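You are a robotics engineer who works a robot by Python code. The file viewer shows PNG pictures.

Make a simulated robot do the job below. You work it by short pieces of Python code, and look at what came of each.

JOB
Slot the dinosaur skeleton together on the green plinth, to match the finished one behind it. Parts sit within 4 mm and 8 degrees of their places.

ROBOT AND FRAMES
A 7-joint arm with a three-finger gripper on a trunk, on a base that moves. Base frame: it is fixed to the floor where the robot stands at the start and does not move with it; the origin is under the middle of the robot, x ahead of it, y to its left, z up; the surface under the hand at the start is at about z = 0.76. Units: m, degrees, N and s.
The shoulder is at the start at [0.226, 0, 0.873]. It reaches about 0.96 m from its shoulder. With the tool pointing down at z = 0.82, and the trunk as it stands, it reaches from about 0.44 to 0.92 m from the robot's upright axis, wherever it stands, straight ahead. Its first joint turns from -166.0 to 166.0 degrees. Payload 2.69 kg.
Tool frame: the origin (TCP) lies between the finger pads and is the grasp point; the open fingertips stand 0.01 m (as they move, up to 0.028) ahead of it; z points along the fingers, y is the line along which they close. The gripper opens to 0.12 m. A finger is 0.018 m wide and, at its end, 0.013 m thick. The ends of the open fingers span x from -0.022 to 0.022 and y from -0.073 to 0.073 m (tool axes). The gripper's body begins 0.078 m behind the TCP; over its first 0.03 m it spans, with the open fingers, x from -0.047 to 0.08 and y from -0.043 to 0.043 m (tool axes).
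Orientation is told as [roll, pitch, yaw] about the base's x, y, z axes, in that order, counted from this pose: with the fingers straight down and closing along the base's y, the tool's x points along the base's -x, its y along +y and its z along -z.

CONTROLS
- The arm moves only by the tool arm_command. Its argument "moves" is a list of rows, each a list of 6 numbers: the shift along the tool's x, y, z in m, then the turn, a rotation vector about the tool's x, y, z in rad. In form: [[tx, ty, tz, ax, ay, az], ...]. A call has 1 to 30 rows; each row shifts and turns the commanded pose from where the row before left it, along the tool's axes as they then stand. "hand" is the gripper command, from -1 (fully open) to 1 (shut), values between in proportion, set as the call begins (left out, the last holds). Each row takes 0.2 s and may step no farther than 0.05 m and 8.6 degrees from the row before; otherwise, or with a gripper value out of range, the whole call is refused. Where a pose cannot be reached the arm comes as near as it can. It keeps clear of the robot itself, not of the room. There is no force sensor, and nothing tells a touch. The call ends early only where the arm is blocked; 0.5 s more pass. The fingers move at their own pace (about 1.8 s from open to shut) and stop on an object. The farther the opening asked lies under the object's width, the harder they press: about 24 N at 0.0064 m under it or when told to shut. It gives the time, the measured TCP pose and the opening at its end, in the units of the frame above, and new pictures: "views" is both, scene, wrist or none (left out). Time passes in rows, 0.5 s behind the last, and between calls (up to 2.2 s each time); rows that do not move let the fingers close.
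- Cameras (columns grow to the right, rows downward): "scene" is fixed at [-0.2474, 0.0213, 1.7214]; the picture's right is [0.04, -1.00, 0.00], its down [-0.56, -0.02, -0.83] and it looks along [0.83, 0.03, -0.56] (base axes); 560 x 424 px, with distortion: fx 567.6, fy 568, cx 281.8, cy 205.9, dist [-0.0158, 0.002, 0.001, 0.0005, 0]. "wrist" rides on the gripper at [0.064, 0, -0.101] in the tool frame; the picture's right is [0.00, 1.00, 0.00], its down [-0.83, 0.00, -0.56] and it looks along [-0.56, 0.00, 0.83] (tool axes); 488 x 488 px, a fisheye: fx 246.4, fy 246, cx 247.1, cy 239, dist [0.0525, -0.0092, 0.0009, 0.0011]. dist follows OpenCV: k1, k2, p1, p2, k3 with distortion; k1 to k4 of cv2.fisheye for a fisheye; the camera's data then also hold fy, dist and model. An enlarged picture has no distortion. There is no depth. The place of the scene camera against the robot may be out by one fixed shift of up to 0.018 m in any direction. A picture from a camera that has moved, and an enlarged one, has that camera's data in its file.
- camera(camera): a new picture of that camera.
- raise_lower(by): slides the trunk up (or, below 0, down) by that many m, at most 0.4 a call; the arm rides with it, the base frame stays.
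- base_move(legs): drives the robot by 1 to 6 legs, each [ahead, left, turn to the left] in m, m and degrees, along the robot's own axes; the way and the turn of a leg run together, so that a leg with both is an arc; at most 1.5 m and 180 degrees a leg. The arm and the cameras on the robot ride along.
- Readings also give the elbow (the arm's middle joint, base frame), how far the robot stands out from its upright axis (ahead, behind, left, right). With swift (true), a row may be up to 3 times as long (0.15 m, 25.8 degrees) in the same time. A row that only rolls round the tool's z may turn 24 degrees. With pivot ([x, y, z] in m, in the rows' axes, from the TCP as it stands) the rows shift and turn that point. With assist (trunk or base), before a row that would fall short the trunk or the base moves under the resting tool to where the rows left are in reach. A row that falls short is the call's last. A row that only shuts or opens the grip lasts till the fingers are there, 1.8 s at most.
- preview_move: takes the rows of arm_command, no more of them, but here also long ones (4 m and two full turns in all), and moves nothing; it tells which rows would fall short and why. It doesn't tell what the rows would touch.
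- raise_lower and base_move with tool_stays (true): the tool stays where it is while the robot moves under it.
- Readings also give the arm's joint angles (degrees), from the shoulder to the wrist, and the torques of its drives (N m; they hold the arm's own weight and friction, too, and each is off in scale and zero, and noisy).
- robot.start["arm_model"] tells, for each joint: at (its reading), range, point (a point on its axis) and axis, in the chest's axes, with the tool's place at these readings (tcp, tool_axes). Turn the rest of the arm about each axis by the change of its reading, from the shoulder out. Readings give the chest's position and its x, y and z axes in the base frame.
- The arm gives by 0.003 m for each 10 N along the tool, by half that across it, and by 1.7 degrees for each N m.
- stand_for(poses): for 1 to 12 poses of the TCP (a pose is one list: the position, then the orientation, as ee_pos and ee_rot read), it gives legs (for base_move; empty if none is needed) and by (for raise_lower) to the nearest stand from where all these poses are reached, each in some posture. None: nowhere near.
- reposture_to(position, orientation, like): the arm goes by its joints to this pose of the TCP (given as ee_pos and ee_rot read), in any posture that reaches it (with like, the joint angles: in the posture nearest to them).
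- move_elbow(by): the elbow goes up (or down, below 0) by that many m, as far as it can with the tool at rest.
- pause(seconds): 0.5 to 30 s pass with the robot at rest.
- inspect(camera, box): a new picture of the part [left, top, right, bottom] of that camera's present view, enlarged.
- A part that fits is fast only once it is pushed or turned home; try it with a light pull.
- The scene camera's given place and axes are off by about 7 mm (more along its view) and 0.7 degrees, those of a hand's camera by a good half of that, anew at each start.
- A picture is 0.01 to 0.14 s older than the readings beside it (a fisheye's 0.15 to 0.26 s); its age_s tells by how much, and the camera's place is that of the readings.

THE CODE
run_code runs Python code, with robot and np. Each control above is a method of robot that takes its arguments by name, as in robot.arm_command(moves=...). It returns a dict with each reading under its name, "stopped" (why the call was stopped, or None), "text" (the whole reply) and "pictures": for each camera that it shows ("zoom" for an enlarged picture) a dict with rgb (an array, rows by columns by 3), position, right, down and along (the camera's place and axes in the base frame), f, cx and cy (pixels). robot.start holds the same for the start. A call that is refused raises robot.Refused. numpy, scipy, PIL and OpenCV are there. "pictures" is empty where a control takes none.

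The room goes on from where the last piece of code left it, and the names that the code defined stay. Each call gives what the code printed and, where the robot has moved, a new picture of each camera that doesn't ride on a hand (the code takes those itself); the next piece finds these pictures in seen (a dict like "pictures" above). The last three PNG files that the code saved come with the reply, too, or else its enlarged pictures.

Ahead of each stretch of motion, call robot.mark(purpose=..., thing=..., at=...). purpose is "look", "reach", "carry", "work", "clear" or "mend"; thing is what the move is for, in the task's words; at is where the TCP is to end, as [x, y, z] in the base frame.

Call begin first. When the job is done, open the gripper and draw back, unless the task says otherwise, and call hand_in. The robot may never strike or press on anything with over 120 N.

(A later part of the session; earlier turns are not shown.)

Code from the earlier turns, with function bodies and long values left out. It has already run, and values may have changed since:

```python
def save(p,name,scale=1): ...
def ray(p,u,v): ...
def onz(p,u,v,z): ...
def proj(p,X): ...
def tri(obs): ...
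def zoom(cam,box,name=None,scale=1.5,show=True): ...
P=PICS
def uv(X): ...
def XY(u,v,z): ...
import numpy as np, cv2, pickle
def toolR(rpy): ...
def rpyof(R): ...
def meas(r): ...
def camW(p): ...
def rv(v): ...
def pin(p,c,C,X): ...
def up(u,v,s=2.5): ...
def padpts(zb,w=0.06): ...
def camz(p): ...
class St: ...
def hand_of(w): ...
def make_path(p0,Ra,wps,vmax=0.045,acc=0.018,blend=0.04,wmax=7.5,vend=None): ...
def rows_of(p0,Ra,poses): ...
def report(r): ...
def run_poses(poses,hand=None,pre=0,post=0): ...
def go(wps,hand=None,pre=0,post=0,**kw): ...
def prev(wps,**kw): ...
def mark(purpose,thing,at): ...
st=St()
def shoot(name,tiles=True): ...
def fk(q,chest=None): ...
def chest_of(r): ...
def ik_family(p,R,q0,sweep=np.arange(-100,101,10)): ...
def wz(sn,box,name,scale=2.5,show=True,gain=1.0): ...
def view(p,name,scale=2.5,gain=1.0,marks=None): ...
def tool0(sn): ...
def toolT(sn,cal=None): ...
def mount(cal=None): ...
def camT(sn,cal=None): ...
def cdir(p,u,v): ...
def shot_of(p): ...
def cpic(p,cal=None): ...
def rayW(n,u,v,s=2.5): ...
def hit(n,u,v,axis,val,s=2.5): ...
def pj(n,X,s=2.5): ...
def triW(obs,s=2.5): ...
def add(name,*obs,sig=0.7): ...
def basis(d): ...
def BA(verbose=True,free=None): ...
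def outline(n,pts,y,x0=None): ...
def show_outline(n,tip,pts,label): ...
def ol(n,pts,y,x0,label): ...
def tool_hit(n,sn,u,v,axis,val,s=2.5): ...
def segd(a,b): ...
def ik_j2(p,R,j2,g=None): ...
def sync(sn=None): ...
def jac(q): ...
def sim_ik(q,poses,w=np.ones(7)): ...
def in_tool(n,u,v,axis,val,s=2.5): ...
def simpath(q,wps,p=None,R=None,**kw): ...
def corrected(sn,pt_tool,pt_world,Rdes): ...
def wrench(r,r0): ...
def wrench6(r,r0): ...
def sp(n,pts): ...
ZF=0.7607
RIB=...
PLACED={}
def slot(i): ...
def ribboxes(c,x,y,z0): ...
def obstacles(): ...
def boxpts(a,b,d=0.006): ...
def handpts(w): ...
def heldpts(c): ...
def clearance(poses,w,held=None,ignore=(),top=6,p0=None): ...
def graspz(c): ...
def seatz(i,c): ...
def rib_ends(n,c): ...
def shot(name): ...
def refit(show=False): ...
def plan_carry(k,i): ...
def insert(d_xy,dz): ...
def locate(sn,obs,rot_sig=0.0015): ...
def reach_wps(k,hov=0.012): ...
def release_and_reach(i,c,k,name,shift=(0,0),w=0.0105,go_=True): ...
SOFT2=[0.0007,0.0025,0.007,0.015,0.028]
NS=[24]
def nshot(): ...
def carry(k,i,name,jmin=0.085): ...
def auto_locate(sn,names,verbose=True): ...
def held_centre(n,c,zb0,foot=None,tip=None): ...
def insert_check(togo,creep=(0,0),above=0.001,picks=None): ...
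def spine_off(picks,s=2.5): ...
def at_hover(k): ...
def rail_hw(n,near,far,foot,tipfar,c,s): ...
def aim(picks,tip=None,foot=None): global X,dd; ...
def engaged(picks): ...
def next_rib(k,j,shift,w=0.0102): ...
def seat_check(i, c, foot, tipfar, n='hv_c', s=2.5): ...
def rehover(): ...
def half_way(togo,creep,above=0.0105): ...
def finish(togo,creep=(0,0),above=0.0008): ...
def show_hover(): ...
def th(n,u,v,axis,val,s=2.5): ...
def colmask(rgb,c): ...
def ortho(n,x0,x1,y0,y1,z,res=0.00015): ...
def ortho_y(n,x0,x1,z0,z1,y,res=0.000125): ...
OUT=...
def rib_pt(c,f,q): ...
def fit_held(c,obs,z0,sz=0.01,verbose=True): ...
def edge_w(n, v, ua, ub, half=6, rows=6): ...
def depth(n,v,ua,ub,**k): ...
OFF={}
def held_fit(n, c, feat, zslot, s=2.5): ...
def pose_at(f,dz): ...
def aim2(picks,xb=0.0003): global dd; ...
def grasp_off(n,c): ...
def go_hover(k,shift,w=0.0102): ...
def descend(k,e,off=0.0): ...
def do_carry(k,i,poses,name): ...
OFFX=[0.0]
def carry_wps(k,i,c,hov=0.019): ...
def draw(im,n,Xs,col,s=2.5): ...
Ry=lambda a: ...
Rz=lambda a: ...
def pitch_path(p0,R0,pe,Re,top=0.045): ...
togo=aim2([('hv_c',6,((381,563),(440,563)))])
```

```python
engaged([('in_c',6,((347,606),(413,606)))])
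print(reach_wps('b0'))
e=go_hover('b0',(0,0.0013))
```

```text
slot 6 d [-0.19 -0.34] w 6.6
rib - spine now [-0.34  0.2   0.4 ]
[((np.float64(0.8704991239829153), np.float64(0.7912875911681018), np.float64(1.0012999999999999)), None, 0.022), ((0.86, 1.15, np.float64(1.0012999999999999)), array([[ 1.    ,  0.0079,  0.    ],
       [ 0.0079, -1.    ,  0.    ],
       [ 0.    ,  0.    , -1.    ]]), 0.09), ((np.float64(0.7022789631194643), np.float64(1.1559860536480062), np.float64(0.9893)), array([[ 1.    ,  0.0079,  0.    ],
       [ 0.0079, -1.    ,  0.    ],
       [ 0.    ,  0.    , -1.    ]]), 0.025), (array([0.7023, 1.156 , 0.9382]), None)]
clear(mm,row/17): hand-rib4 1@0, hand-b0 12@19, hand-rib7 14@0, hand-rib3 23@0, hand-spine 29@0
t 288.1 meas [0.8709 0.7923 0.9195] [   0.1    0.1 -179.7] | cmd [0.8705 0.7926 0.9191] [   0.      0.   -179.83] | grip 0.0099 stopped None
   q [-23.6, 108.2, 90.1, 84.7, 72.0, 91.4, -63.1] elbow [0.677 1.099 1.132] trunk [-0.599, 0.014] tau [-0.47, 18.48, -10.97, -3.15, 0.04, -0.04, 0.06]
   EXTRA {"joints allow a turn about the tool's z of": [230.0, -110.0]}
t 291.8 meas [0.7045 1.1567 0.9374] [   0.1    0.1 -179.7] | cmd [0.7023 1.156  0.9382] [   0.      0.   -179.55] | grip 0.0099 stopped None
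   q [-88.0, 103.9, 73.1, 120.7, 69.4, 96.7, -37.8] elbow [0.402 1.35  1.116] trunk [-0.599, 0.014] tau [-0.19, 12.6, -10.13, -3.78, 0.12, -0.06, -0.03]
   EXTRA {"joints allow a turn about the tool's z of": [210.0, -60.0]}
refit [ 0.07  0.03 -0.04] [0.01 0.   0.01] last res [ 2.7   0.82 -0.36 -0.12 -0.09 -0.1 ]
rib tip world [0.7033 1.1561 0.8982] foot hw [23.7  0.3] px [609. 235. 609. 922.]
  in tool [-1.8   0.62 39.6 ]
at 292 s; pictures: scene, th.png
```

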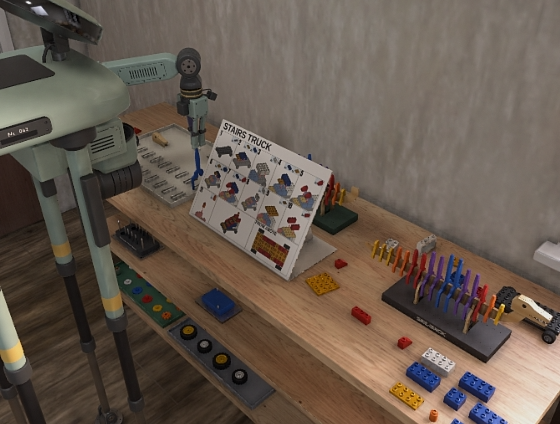

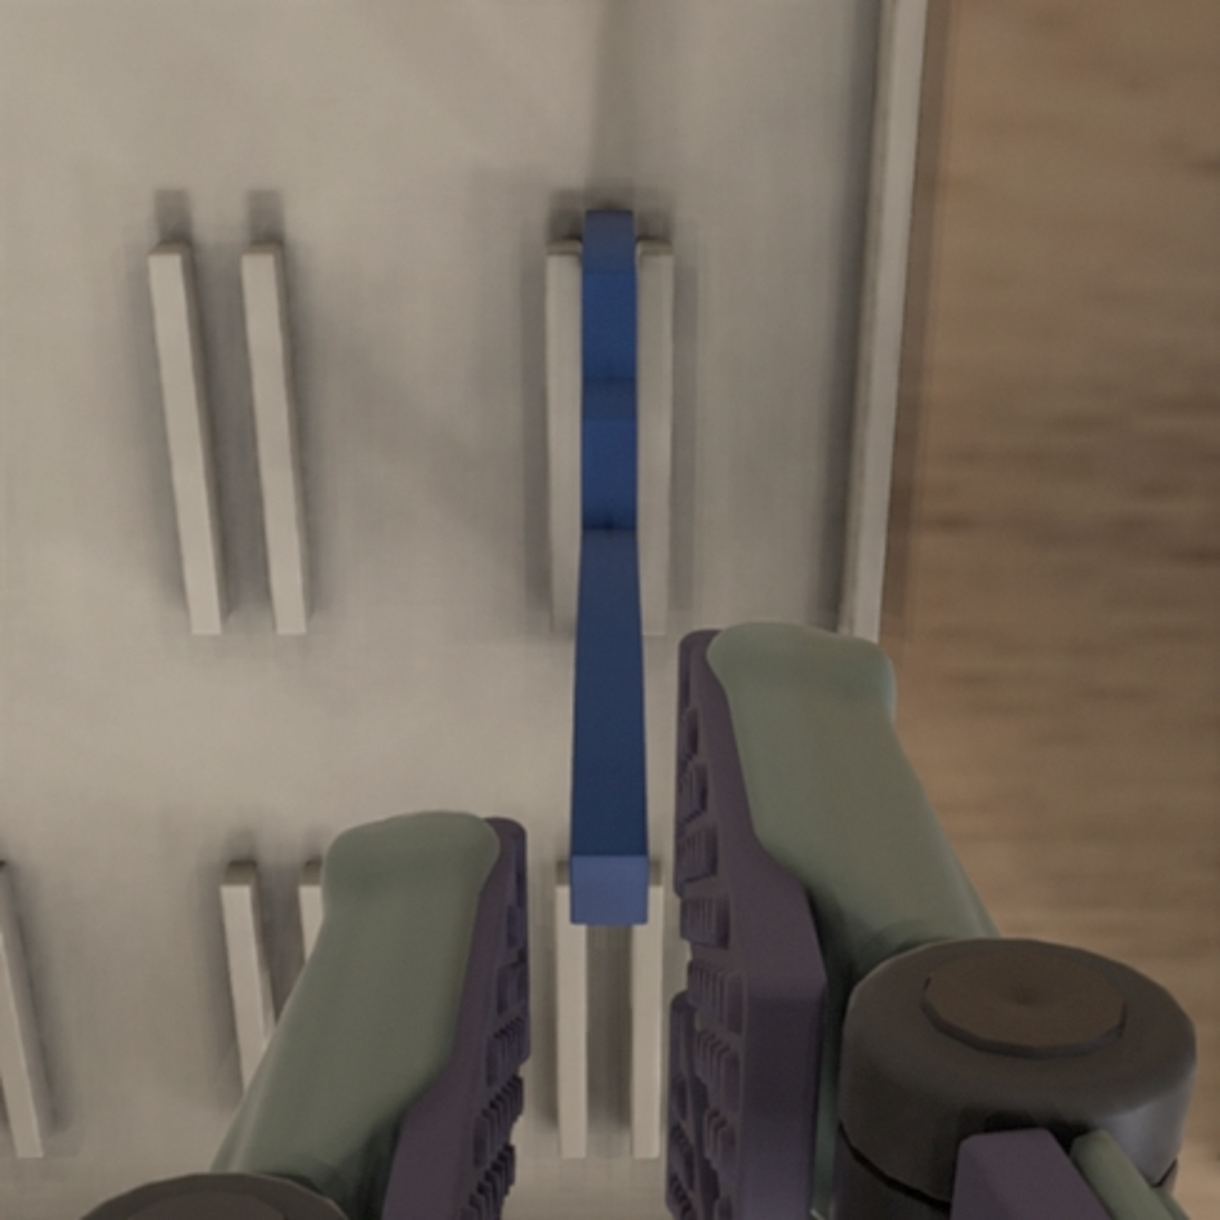

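```python
RIB['B']['g']=0.026
e=descend('b0',np.array([e[0]+0.0007,0.7*e[1],e[2]]),off=-0.005); OFFX[0]=float(np.clip(e[0],-0.007,-0.003))
view(P['gr'],'gr',2.5,1.3)
print(e)
w=carry_wps('b0',6,'B'); print([np.round(x[0],4) for x in w])
if abs(e[1])<0.0018 and -0.0075<e[0]<-0.003 and carry('b0',6,'blue rib'): show_hover()
```

```text
t 293.1 meas [0.7067 1.1544 0.8983] [   0.1    0.1 -179.7] | cmd [0.7062 1.1556 0.8986] [  -0.01   -0.   -179.54] | grip 0.0188 stopped None
   q [-87.8, 101.4, 77.9, 122.8, 73.8, 93.6, -38.6] elbow [0.405 1.353 1.097] trunk [-0.599, 0.014] tau [-0.89, 12.64, -10.16, -3.14, 0.16, -0.13, 0.01]
   EXTRA {"joints allow a turn about the tool's z of": [210.0, -90.0]}
rib tip world [0.7034 1.1552 0.8982] foot hw [22.9  0.8] px [ 579.  202.  579. 1052.]
  in tool [-3.64  0.13  0.18]
refit [ 0.01 -0.   -0.  ] [ 0. -0. -0.] last res [ 0.74 -0.26 -0.17 -0.08 -0.11 -0.12]
zb 0.13677122322896584
[-0.0036  0.0001  0.0002]
[array([0.7063, 1.1556, 1.0808]), array([0.86  , 1.14  , 1.1108]), array([0.874 , 0.8145, 1.1108]), array([0.874 , 0.8145, 0.9588])]
clear(mm,row/22): part-spine 0@18, hand-rib7 3@20, hand-rib5 8@24, part-rib7 11@16, part-rib5 16@23, hand-rib4 26@24
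n 20 end q [-26. 113.  90.  83.  67.  93. -60.] j2 range 102.0 123.0 j6 max 110.0 card min 0.12 at 0
t 293.9 meas [0.7067 1.1544 0.8983] [   0.1    0.1 -179.7] | cmd [0.7063 1.1556 0.8986] [  -0.01   -0.   -179.54] | grip 0.0061 stopped None
   q [-87.8, 101.4, 77.9, 122.8, 73.9, 93.5, -38.6] elbow [0.405 1.353 1.097] trunk [-0.599, 0.014] tau [-0.27, 12.69, -10.04, -3.41, 0.12, 0.03, 0.01]
   EXTRA {"joints allow a turn about the tool's z of": [210.0, -90.0]}
t 298.6 meas [0.874  0.8145 0.961 ] [   0.1    0.1 -179.7] | cmd [0.874  0.8145 0.9588] [   0.      0.   -179.83] | grip 0.0061 stopped None
   q [-25.8, 113.1, 89.7, 82.9, 67.2, 92.8, -59.6] elbow [0.661 1.109 1.162] trunk [-0.599, 0.014] tau [-0.98, 17.3, -9.93, -3.62, 0.17, -0.09, 0.09]
   EXTRA {"joints allow a turn about the tool's z of": [230.0, -110.0]}
s94 n [ 9 30 26 36] d [-0.72 -0.01 -1.49] [-0.04 -0.08 -0.09] rms 0.27 -> [0.8741 0.8145 0.9592] [   0.12    0.19 -179.7 ]
err [ 0.1115 -0.0396  0.3529]
at 299 s; pictures: scene, gr.png, hv_w.png, hv_c.png
```

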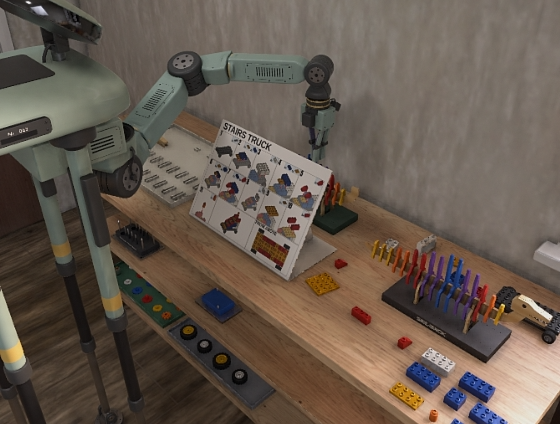

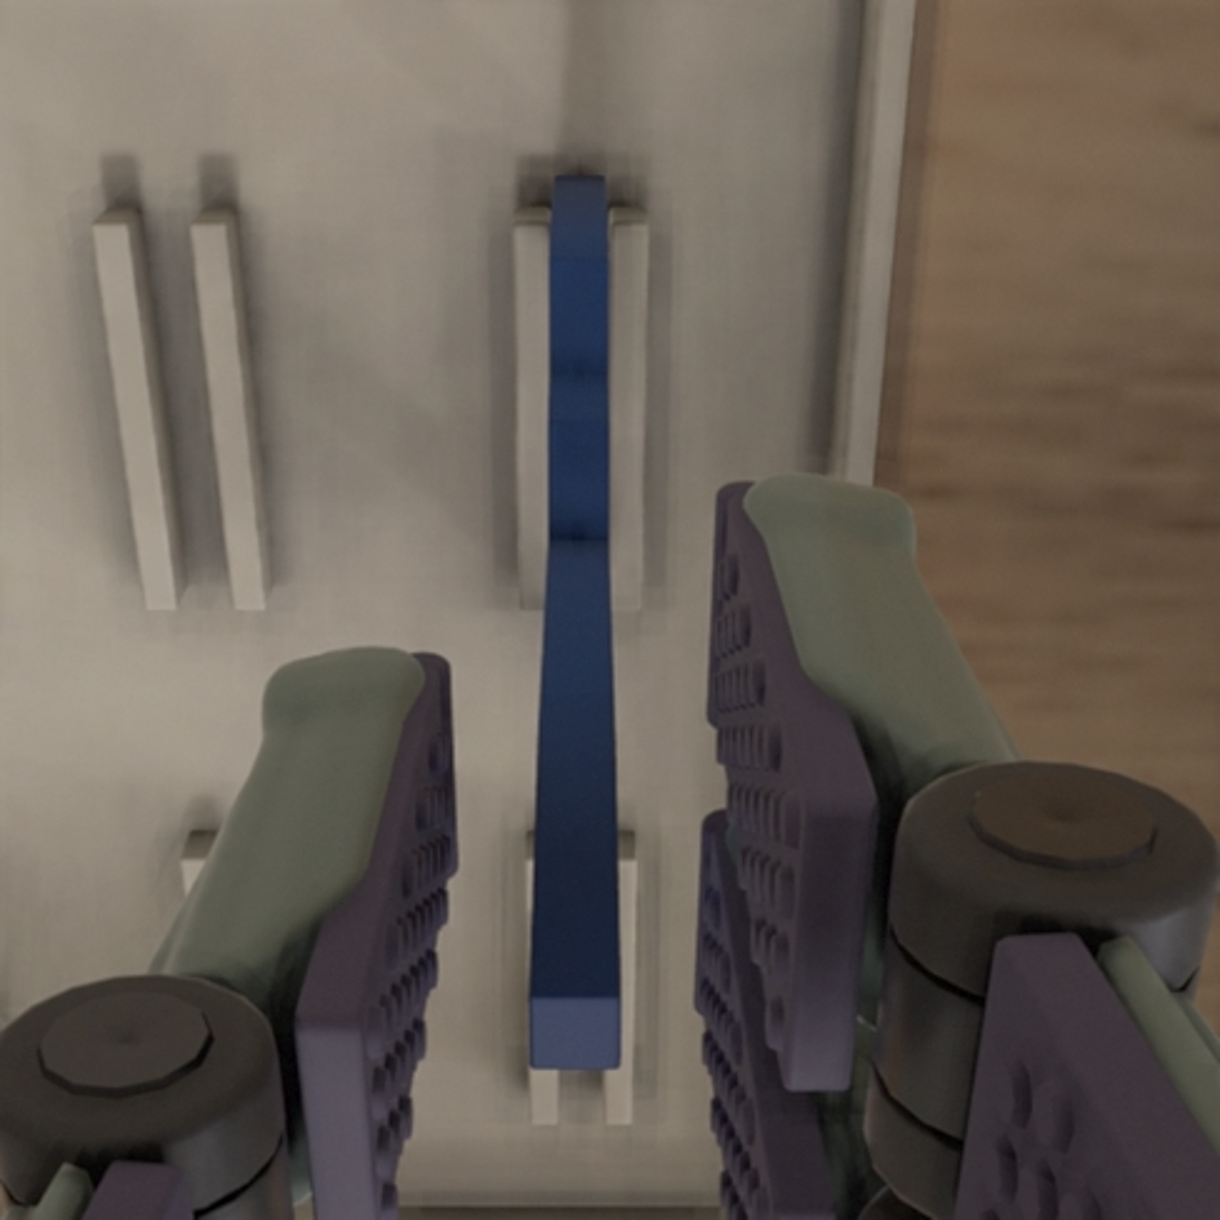

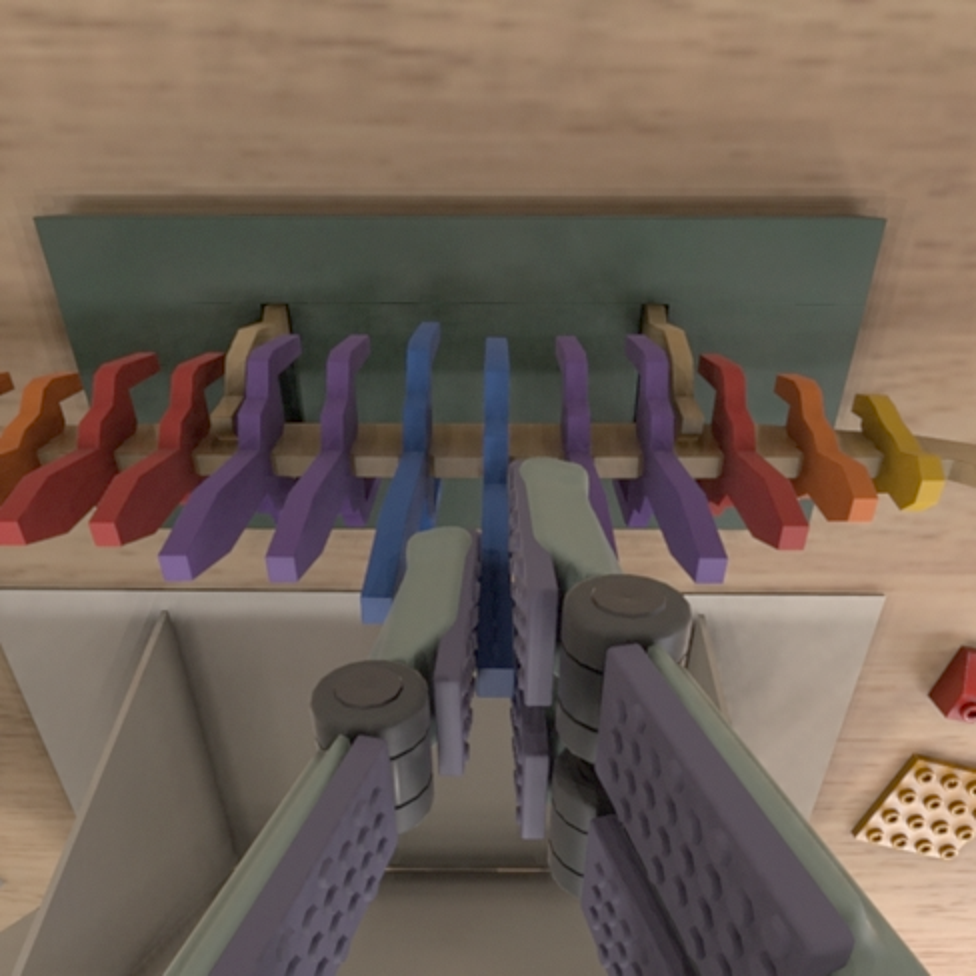

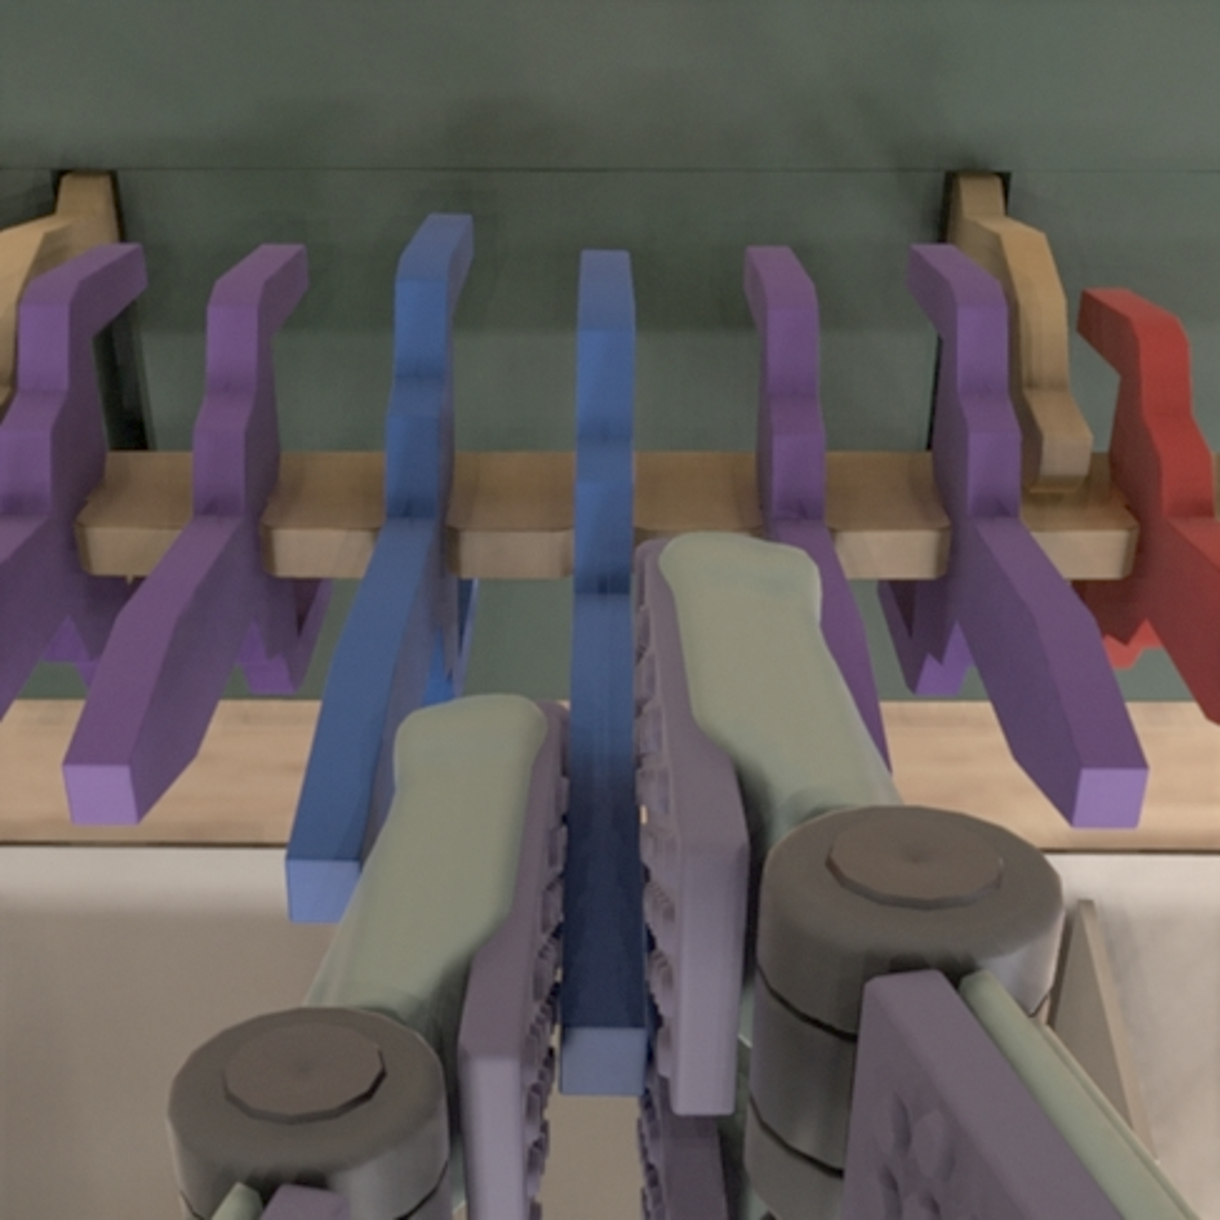

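```python
print(held_fit('gr','B',{'foot':(579,177),'notch':(579,377),'neck':(579,540),'tipn':(575,997),'tipf':(575,1069)},st.zb-0.0494))
X,al=held_fit('hv_c','B',{'foot':(605,251),'notch':(604,436),'neck':(602,593),'tipn':(603,1027),'tipf':(602,1094)},st.zb-0.0494)
def placed_fit(n,i,c,feat,s=2.5):
    o=[]
    for f,(u,v) in feat.items():
        a_,b=np.array(OUT[c][f])/1000; b-=OUT[c]['slot'][1]/1000; h_=hit(n,u,v,2,slot(i)[2]+b,s); o.append((b,h_[0]-a_-OFF.get(f,0)-slot(i)[0],h_[1]-slot(i)[1]))
    o=np.array(o); px=np.polyfit(o[:,0],o[:,1],1); py=np.polyfit(o[:,0],o[:,2],1)
    print('rib',i,'x %.2f (lean %.1f) y %.2f (lean %.1f)'%(px[1]*1000,np.degrees(px[0]),py[1]*1000,np.degrees(py[0]))); return np.array([px[1],py[1],0])
d7=placed_fit('hv_c',7,'B',{'foot':(450,214),'notch':(421,376),'neck':(413,518),'tipn':(323,861),'tipf':(326,922)})
d8=placed_fit('hv_c',8,'P',{'foot':(283,245),'notch':(233,392),'neck':(219,516),'tipn':(97,766),'tipf':(104,824)})
d5=placed_fit('hv_c',5,'P',{'foot':(768,247),'notch':(795,395),'neck':(799,520)})
d4=placed_fit('hv_c',4,'P',{'foot':(932,244),'notch':(983,393),'neck':(995,518),'tipn':(1114,769),'tipf':(1106,828)})
dd=np.mean([d7,d8,d5,d4],0); t,R=toolT('s%d'%NS[0]); togo=slot(6)+dd-t-R@X; print('to go',togo*1000,'err',(t-st.p)*1000)
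```

```text
held: x -5.09 y -0.48 turn 0.55 [ 0.45 -0.66 -0.07  0.35 -0.08]
(array([-0.0051, -0.0005,  0.0874]), np.float64(0.009534799534868443))
held: x -5.38 y -0.11 turn 0.01 [ 0.26 -0.27 -0.15  0.34 -0.18]
rib 7 x -0.21 (lean 0.1) y -0.68 (lean 0.2)
rib 8 x -0.27 (lean 0.0) y -0.54 (lean 0.1)
rib 5 x -0.21 (lean -0.4) y -0.13 (lean -0.1)
rib 4 x 0.37 (lean 0.1) y 0.02 (lean 0.0)
to go [  1.2602  -0.1924 -20.0645] err [ 0.1115 -0.0396  0.3529]
at 299 s; pictures: none, as the robot has not moved
```

```python
togo[0]-=0.00025
insert_check(togo,creep=(0.0002,0.0003),above=-0.0005)
view(P['in_c'],'in_c',2.5,1.5); view(P['in_w'],'in_w',2,1.5)
```

```text
t 300.2 meas [0.8753 0.8159 0.9387] [   0.1    0.  -179.7] | cmd [0.8748 0.814  0.9382] [   0.      0.   -179.83] | grip 0.0061 stopped None
   q [-26.0, 111.6, 91.0, 84.2, 68.4, 91.0, -60.0] elbow [0.665 1.108 1.156] trunk [-0.599, 0.014] tau [-0.77, 17.19, -10.15, -4.09, 0.24, -0.02, -0.01]
   EXTRA {"joints allow a turn about the tool's z of": [230.0, -110.0]}
force [-0.9  0.5 -0. ]
s95 n [ 1 30 17 38] d [-0.54 -0.59 -0.53] [ 0.01 -0.04 -0.05] rms 0.18 -> [0.8756 0.8146 0.9389] [   0.09    0.03 -179.63]
rib against the slot as it stood (mm) [ 0.23  0.4  -0.15] cmd err [0.77 0.61 0.69]
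at 300 s; pictures: scene, in_c.png, in_w.png
```

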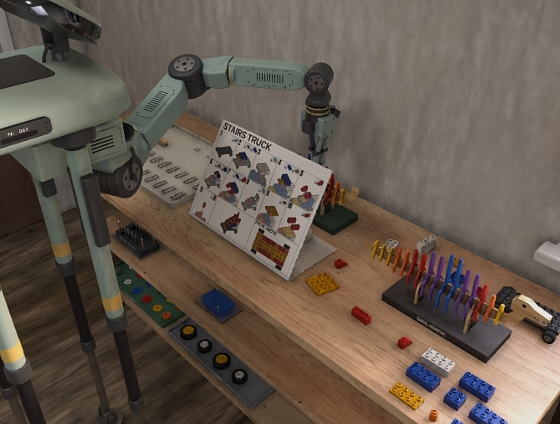

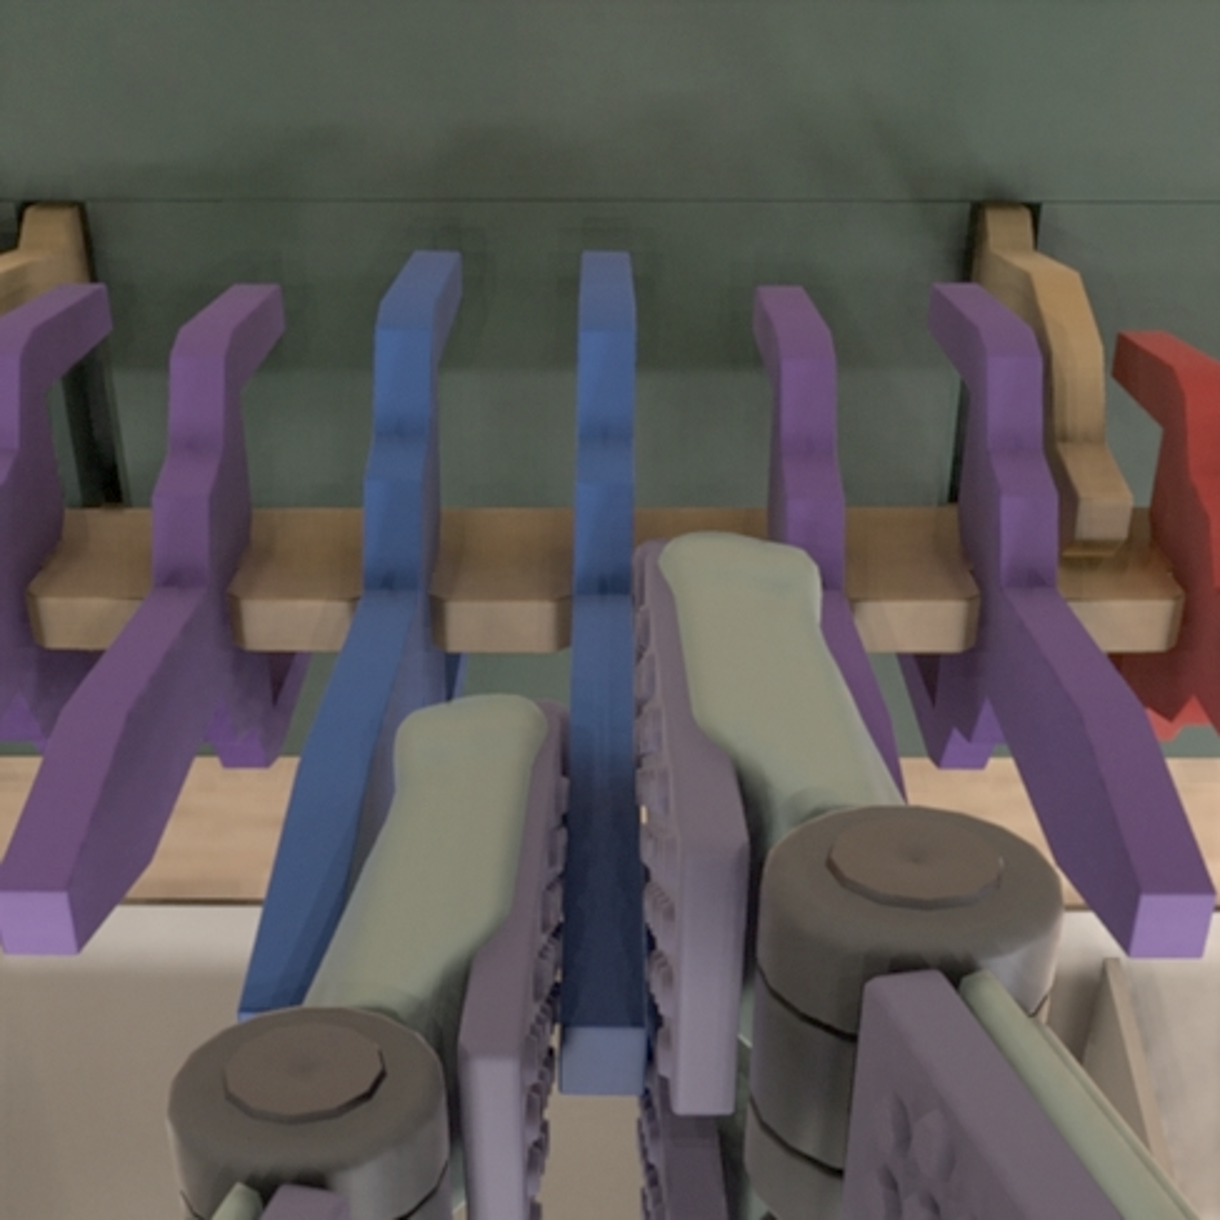

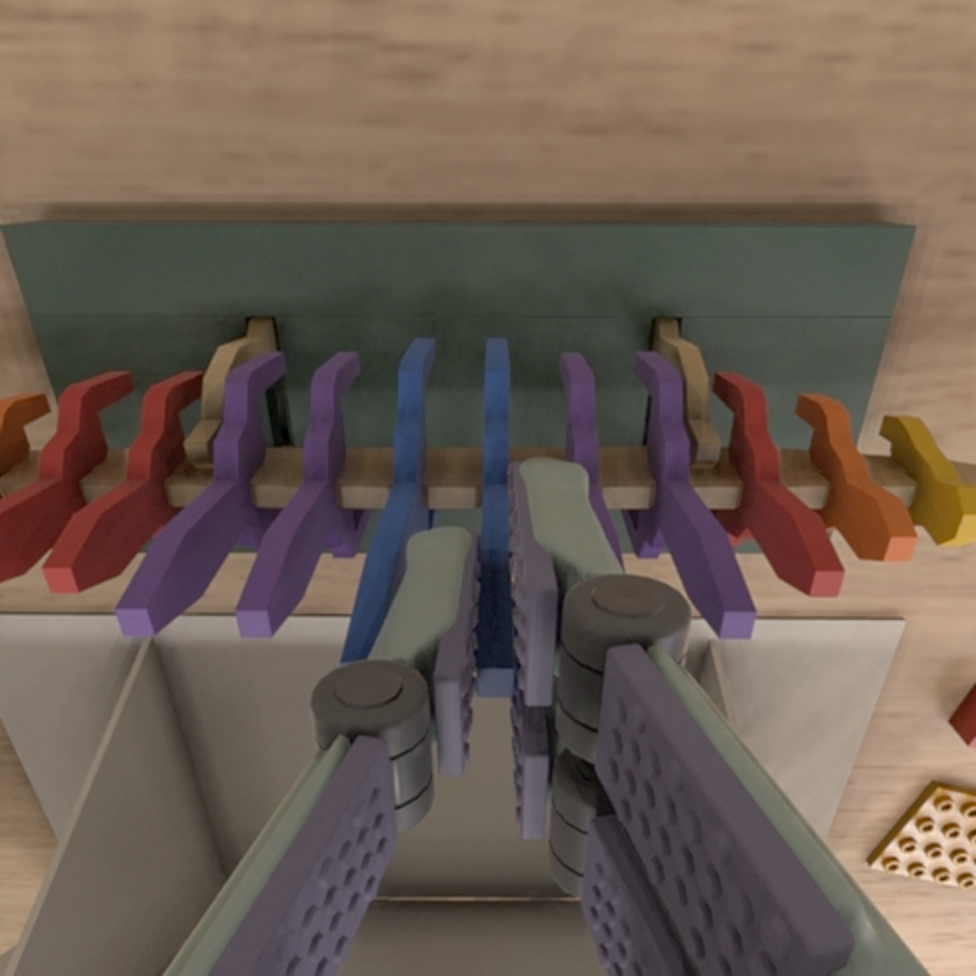

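```python
def sz(box,name,scale=2.5,gain=1.4):
    r_=robot.inspect(camera='scene',box=box); P[name]=r_['pictures']['zoom']; view(P[name],name,scale,gain)
print(np.array(pj('S1',np.array([[0.78,1.51,0.78],[0.757,0.11,0.91],[0.87,0.66,0.89]]),1.0)))
sz([146,128,176,152],'skT'); sz([486,278,560,340],'skM'); sz([330,176,366,208],'skN')
```

```text
[[157.5595 137.924 ]
 [531.1013 308.7895]
 [355.9351 192.3834]]
at 300 s; pictures: skT.png, skM.png, skN.png
```

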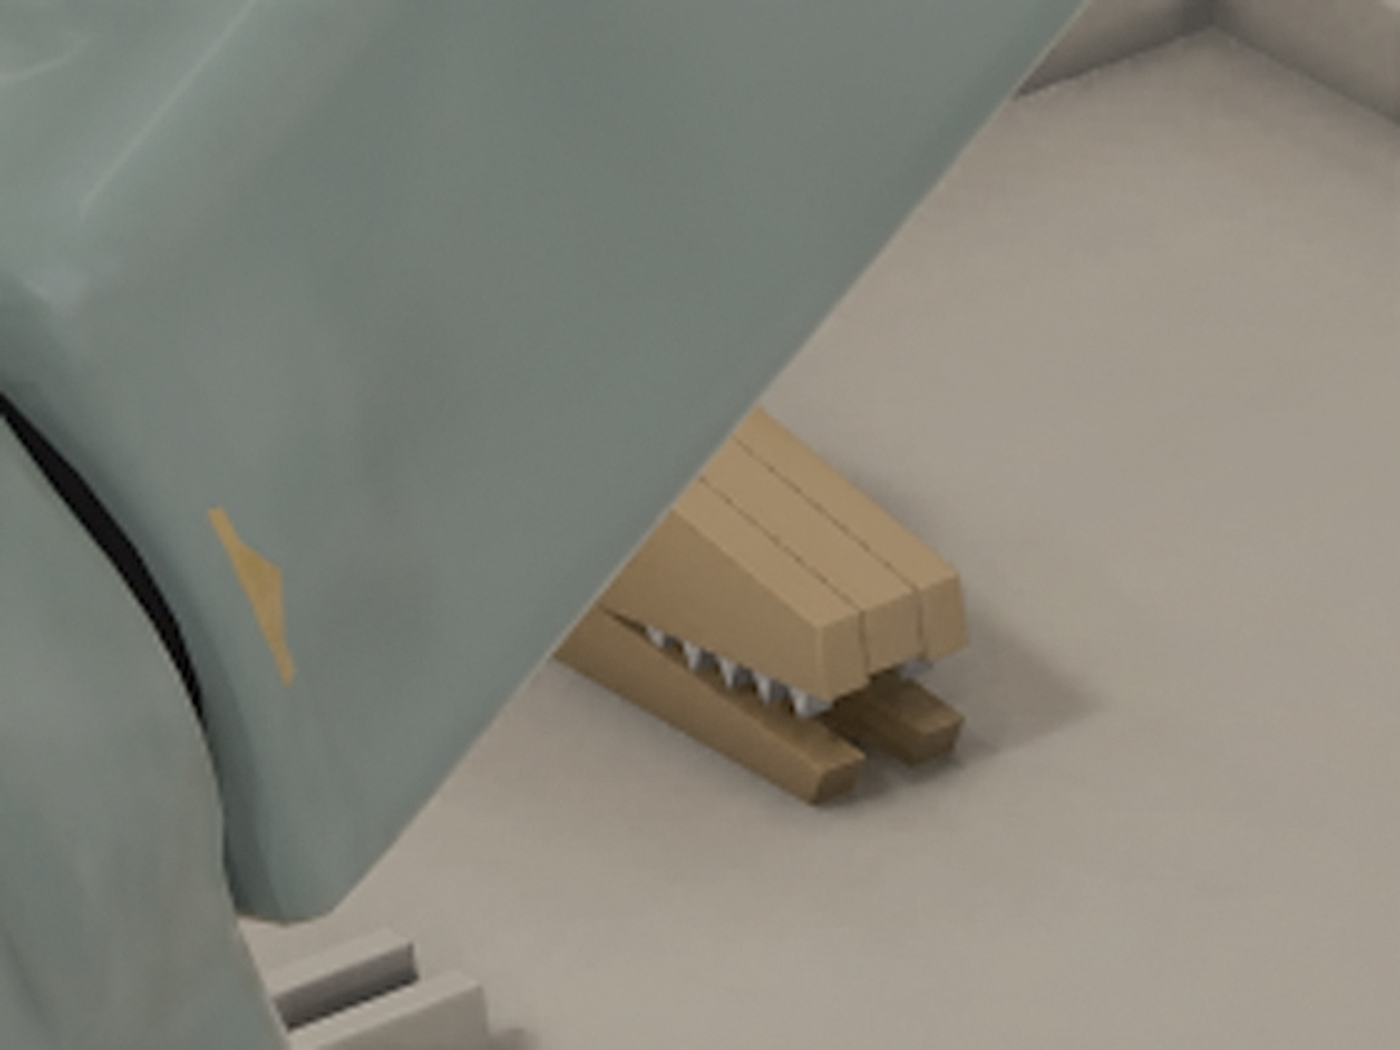

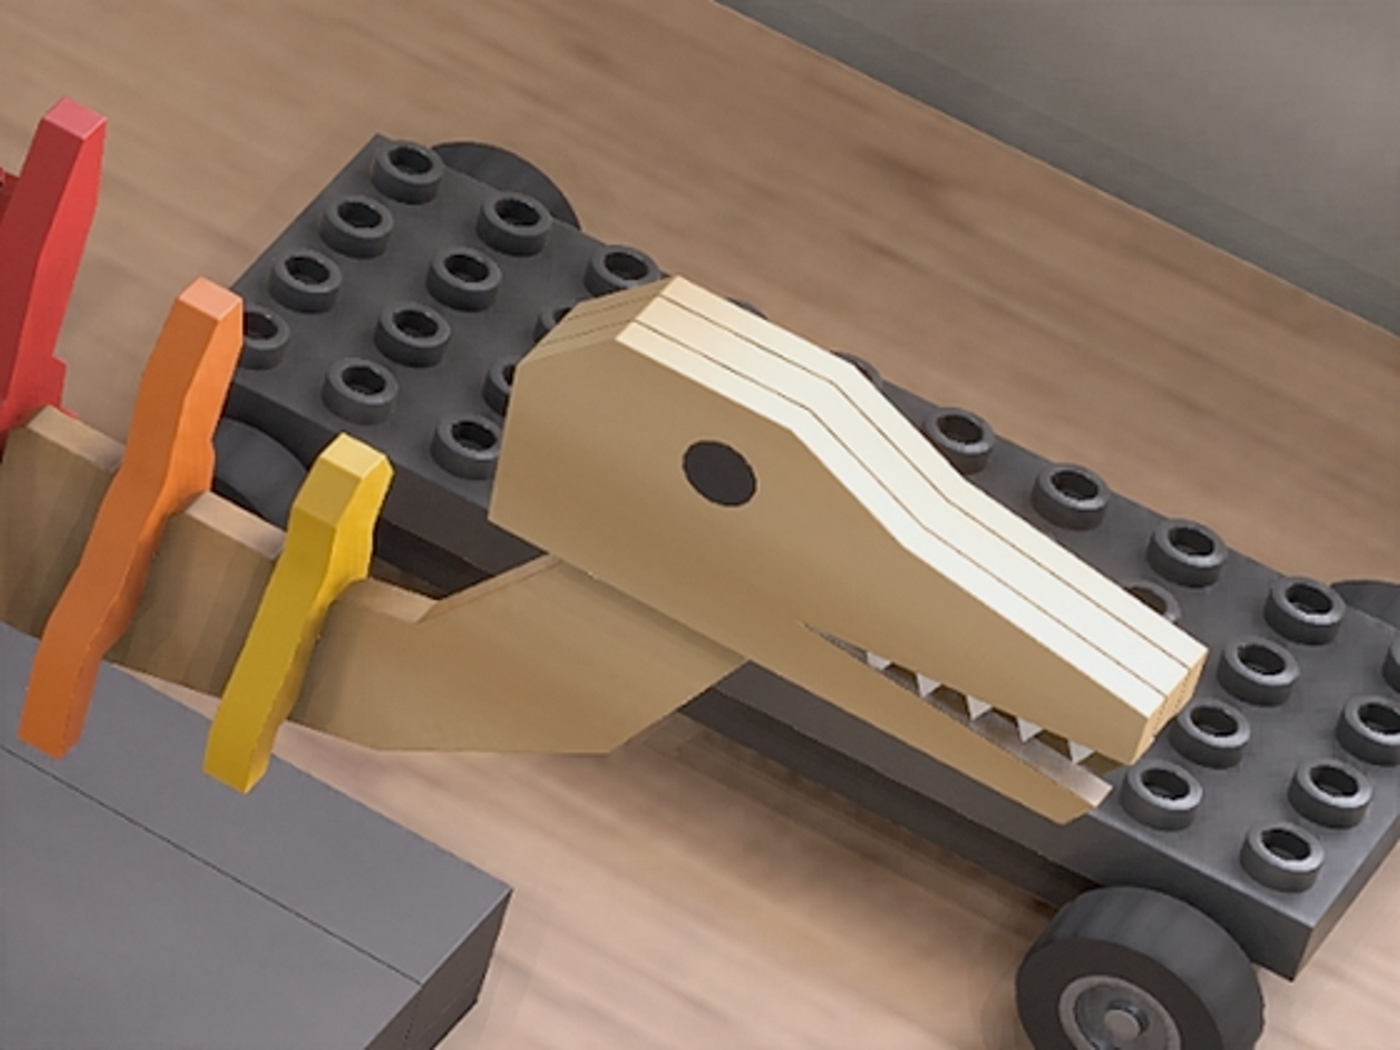

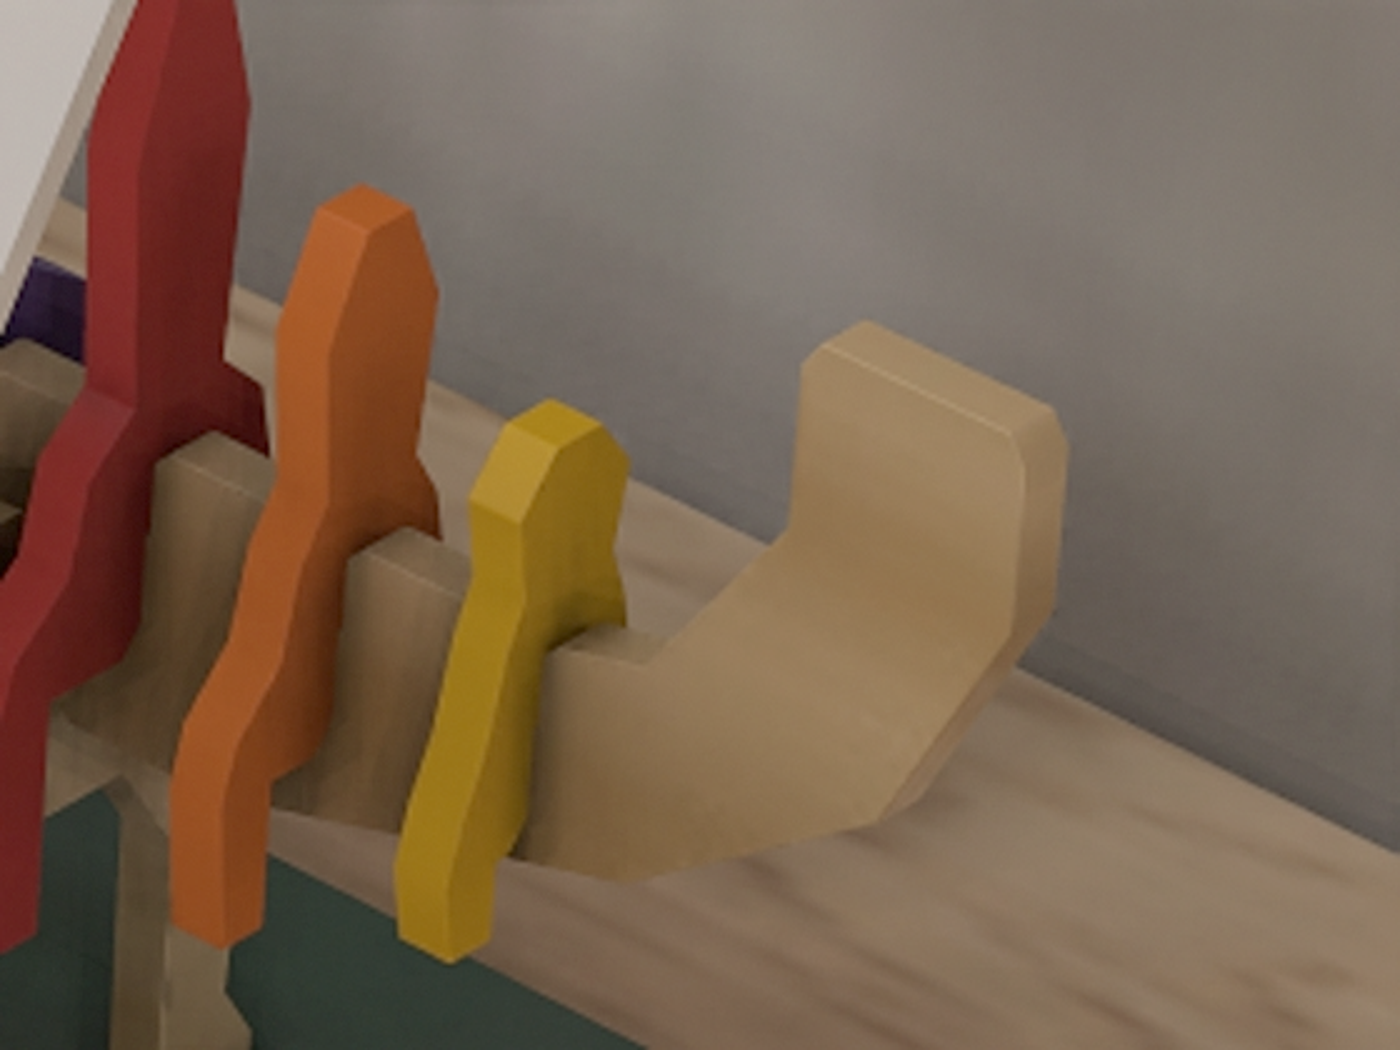

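```python
xm=0.7588
print('model rib tips',hit('skM',352,456,2,0.8807).round(4),hit('skM',210,299,2,0.8927).round(4),hit('skM',73,119,2,0.909).round(4))
print('mine  rib tips',hit('skN',556,420,2,0.8807).round(4),hit('skN',365,207,2,0.8927).round(4))
mn={'nape':(414,623),'chin':(608,753),'belly':(390,750),'t1':(183,511),'t2':(272,560)}
for k,v in mn.items(): print('model neck',k,hit('skM',*v,0,xm-0.003).round(4))
my={'nape':(648,667),'chin':(877,820),'belly':(635,881),'t1':(362,553),'tabB':(788,537),'tabBt':(802,369),'topB':(822,348),'topF':(1010,433),'tabFt':(1025,462),'tabF':(1012,637)}
for k,v in my.items(): print('my neck',k,hit('skN',*v,0,0.8707-0.003).round(4))
sk={'backbot':(489,518),'backtop':(517,365),'topB':(615,341),'topF':(790,431),'brow':(905,549),'noseT':(1146,713),'noseB':(1133,765),'jawB':(1062,823),'jawT':(1094,806),'eye':(719,473),'mouth':(803,624)}
for hw in (0.0085,0.0095):
    print(hw,{k:hit('skM',*v,0,xm-hw).round(4)[1:].tolist() for k,v in sk.items()})
print('far edge',hit('skM',678,277,2,0.926).round(4),hit('skM',615,341,2,0.926).round(4),hit('skM',634,320,2,0.926).round(4),hit('skM',658,296,2,0.926).round(4))
print('tray snout',[hit('skT',*v,2,ZF).round(4) for v in [(815,806),(851,790),(915,768),(953,751)]])
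```

```text
model rib tips [0.7592 0.1667 0.8807] [0.7589 0.1886 0.8927] [0.7581 0.2106 0.909 ]
mine  rib tips [0.8719 0.7051 0.8807] [0.8711 0.7268 0.8927]
model neck nape [0.7558 0.1528 0.8642]
model neck chin [0.7558 0.1264 0.8608]
model neck belly [0.7558 0.1511 0.8435]
model neck t1 [0.7558 0.1837 0.862 ]
model neck t2 [0.7558 0.1714 0.862 ]
my neck nape [0.8677 0.6899 0.8646]
my neck chin [0.8677 0.6644 0.8611]
my neck belly [0.8677 0.6895 0.8431]
my neck t1 [0.8677 0.7218 0.8616]
my neck tabB [0.8677 0.6762 0.8838]
my neck tabBt [0.8677 0.6761 0.9003]
my neck topB [0.8677 0.6742 0.9032]
my neck topF [0.8677 0.6541 0.9039]
my neck tabFt [0.8677 0.6523 0.9018]
my neck tabF [0.8677 0.652  0.8849]
0.0085 {'backbot': [0.1462, 0.8901], 'backtop': [0.1483, 0.9139], 'topB': [0.1383, 0.9244], 'topF': [0.1164, 0.9246], 'brow': [0.1002, 0.9168], 'noseT': [0.0698, 0.9118], 'noseB': [0.0692, 0.9038], 'jawB': [0.0742, 0.8907], 'jawT': [0.0716, 0.8954], 'eye': [0.1225, 0.9137], 'mouth': [0.1083, 0.899]}
0.0095 {'backbot': [0.1459, 0.891], 'backtop': [0.148, 0.9148], 'topB': [0.138, 0.9253], 'topF': [0.1161, 0.9255], 'brow': [0.0999, 0.9176], 'noseT': [0.0696, 0.9126], 'noseB': [0.069, 0.9046], 'jawB': [0.074, 0.8915], 'jawT': [0.0714, 0.8962], 'eye': [0.1222, 0.9146], 'mouth': [0.108, 0.8998]}
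far edge [0.7646 0.1378 0.926 ] [0.7484 0.1377 0.926 ] [0.7536 0.1379 0.926 ] [0.7597 0.1379 0.926 ]
tray snout [array([0.7742, 1.464 , 0.7607]), array([0.7785, 1.4644, 0.7607]), array([0.7855, 1.464 , 0.7607]), array([0.7901, 1.4644, 0.7607])]
at 300 s; pictures: none, as the robot has not moved
```

```python
Y270T=toolR([0,0,270]); Y270P=toolR([0,0,270.17]); print(Y270T.round(3))
SKG=np.array([0.782,1.5156,0.850])
p1=st.p+[0,-0.0004,0]
w1=[((p1[0],p1[1],1.004),None,0.02),((0.86,1.13,1.004),toolR([0,0,220]),0.09),((SKG[0],SKG[1],0.93),Y270T,0.06),(SKG,Y270T)]
PLACED[6]='B'
poses1=make_path(p1,st.R,w1,vend=SOFT2); cl=clearance(poses1,0.0098,ignore=('rib6',),top=8); Q1=simpath(st.r['joint angles'],w1)
print([np.round(p[0],3).tolist() for p in poses1[:6]],len(poses1))
pgs=np.array([0.782,1.5156,0.801]); Qg=sim_ik(Q1[-1],[(pgs,Y270T)])[-1]
w2=[((0.782,1.5156,0.88),None,0.05),((0.86,1.2,1.02),Y270P,0.12),((0.8707,0.6642,1.02),Y270P,0.035),((0.8707,0.6642,0.95),None)]
Q2=simpath(Qg,w2,pgs,Y270T); print(np.round(Q2[-1]),np.array(Q2)[:,6].min())
```

```text
[[ 0.  1.  0.]
 [ 1. -0.  0.]
 [ 0.  0. -1.]]
clear(mm,row/25): hand-rib5 0@1, hand-rib7 2@0, hand-rib4 22@1, hand-rib8 24@0, hand-skull 24@27, hand-wall 33@2, hand-rib3 45@0, hand-rib9 46@0
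n 22 end q [-78. 101. 101.  54.  74.  88. -66.] j2 range 101.0 117.0 j6 max 96.0 card min 0.146 at 0
[[0.875, 0.814, 0.95], [0.875, 0.814, 0.98], [0.874, 0.833, 1.004], [0.872, 0.875, 1.004], [0.87, 0.918, 1.004], [0.868, 0.961, 1.004]] 25
n 25 end q [  -1.  116.  105.   65.   60.   89. -152.] j2 range 99.0 125.0 j6 max 95.0 card min 0.155 at 24
[  -1.  116.  105.   65.   60.   89. -152.] -151.92707807267251
at 300 s; pictures: none, as the robot has not moved
```

```python
w1=[((p1[0],p1[1],1.012),None,0.015),((0.86,1.13,1.008),toolR([0,0,220]),0.09),((SKG[0],SKG[1],0.93),Y270T,0.06),(SKG,Y270T)]
poses1=make_path(p1,st.R,w1,vend=SOFT2); print([np.round(p[0],3).tolist() for p in poses1[:6]],len(poses1))
mark('clear','blue rib',p1+[0,0,0.04])
r=run_poses([(p1,st.R)],hand=hand_of(0.0098),pre=1); st.log[-1][2]['contact']=True
assert r['grip_width']>0.0088
mark('reach','skull',pgs)
r=run_poses(poses1,post=1)
sn=nshot(); refit(True); wz(sn,[175,120,320,280],'kh',show=False); view(P['kh'],'kh',2.5,1.3); wz(sn,[220,150,275,205],'kh2',show=False); view(P['kh2'],'kh2',2.5,1.6)
sz([143,120,179,152],'skT')
```

```text
[[0.875, 0.814, 0.95], [0.875, 0.814, 0.98], [0.874, 0.827, 1.012], [0.872, 0.869, 1.011], [0.87, 0.912, 1.011], [0.868, 0.956, 1.01]] 25
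t 301.0 meas [0.8751 0.8149 0.9385] [   0.1    0.  -179.7] | cmd [0.8748 0.8136 0.9382] [   0.      0.   -179.83] | grip 0.0098 stopped None
   q [-26.0, 111.6, 91.1, 84.4, 68.4, 90.9, -60.2] elbow [0.666 1.11  1.152] trunk [-0.599, 0.014] tau [-0.03, 17.66, -10.4, -3.61, 0.19, -0.12, -0.01]
   EXTRA {"joints allow a turn about the tool's z of": [230.0, -110.0]}
t 306.3 meas [0.7833 1.5163 0.8506] [  0.1   0.1 -90. ] | cmd [0.782  1.5156 0.85  ] [  0.   0. -90.] | grip 0.0098 stopped None
   q [-77.5, 99.3, 96.7, 52.7, 78.5, 90.4, -66.3] elbow [0.466 1.342 1.076] trunk [-0.599, 0.014] tau [-0.26, 22.65, -8.65, -2.38, 0.14, -0.1, -0.01]
   EXTRA {"joints allow a turn about the tool's z of": [230.0, -110.0]}
refit [0.04 0.03 0.01] [-0. -0. -0.] last res [ 1.55  1.46  0.19  0.   -0.04  0.11]
at 306 s; pictures: scene, kh.png, kh2.png, skT.png
```

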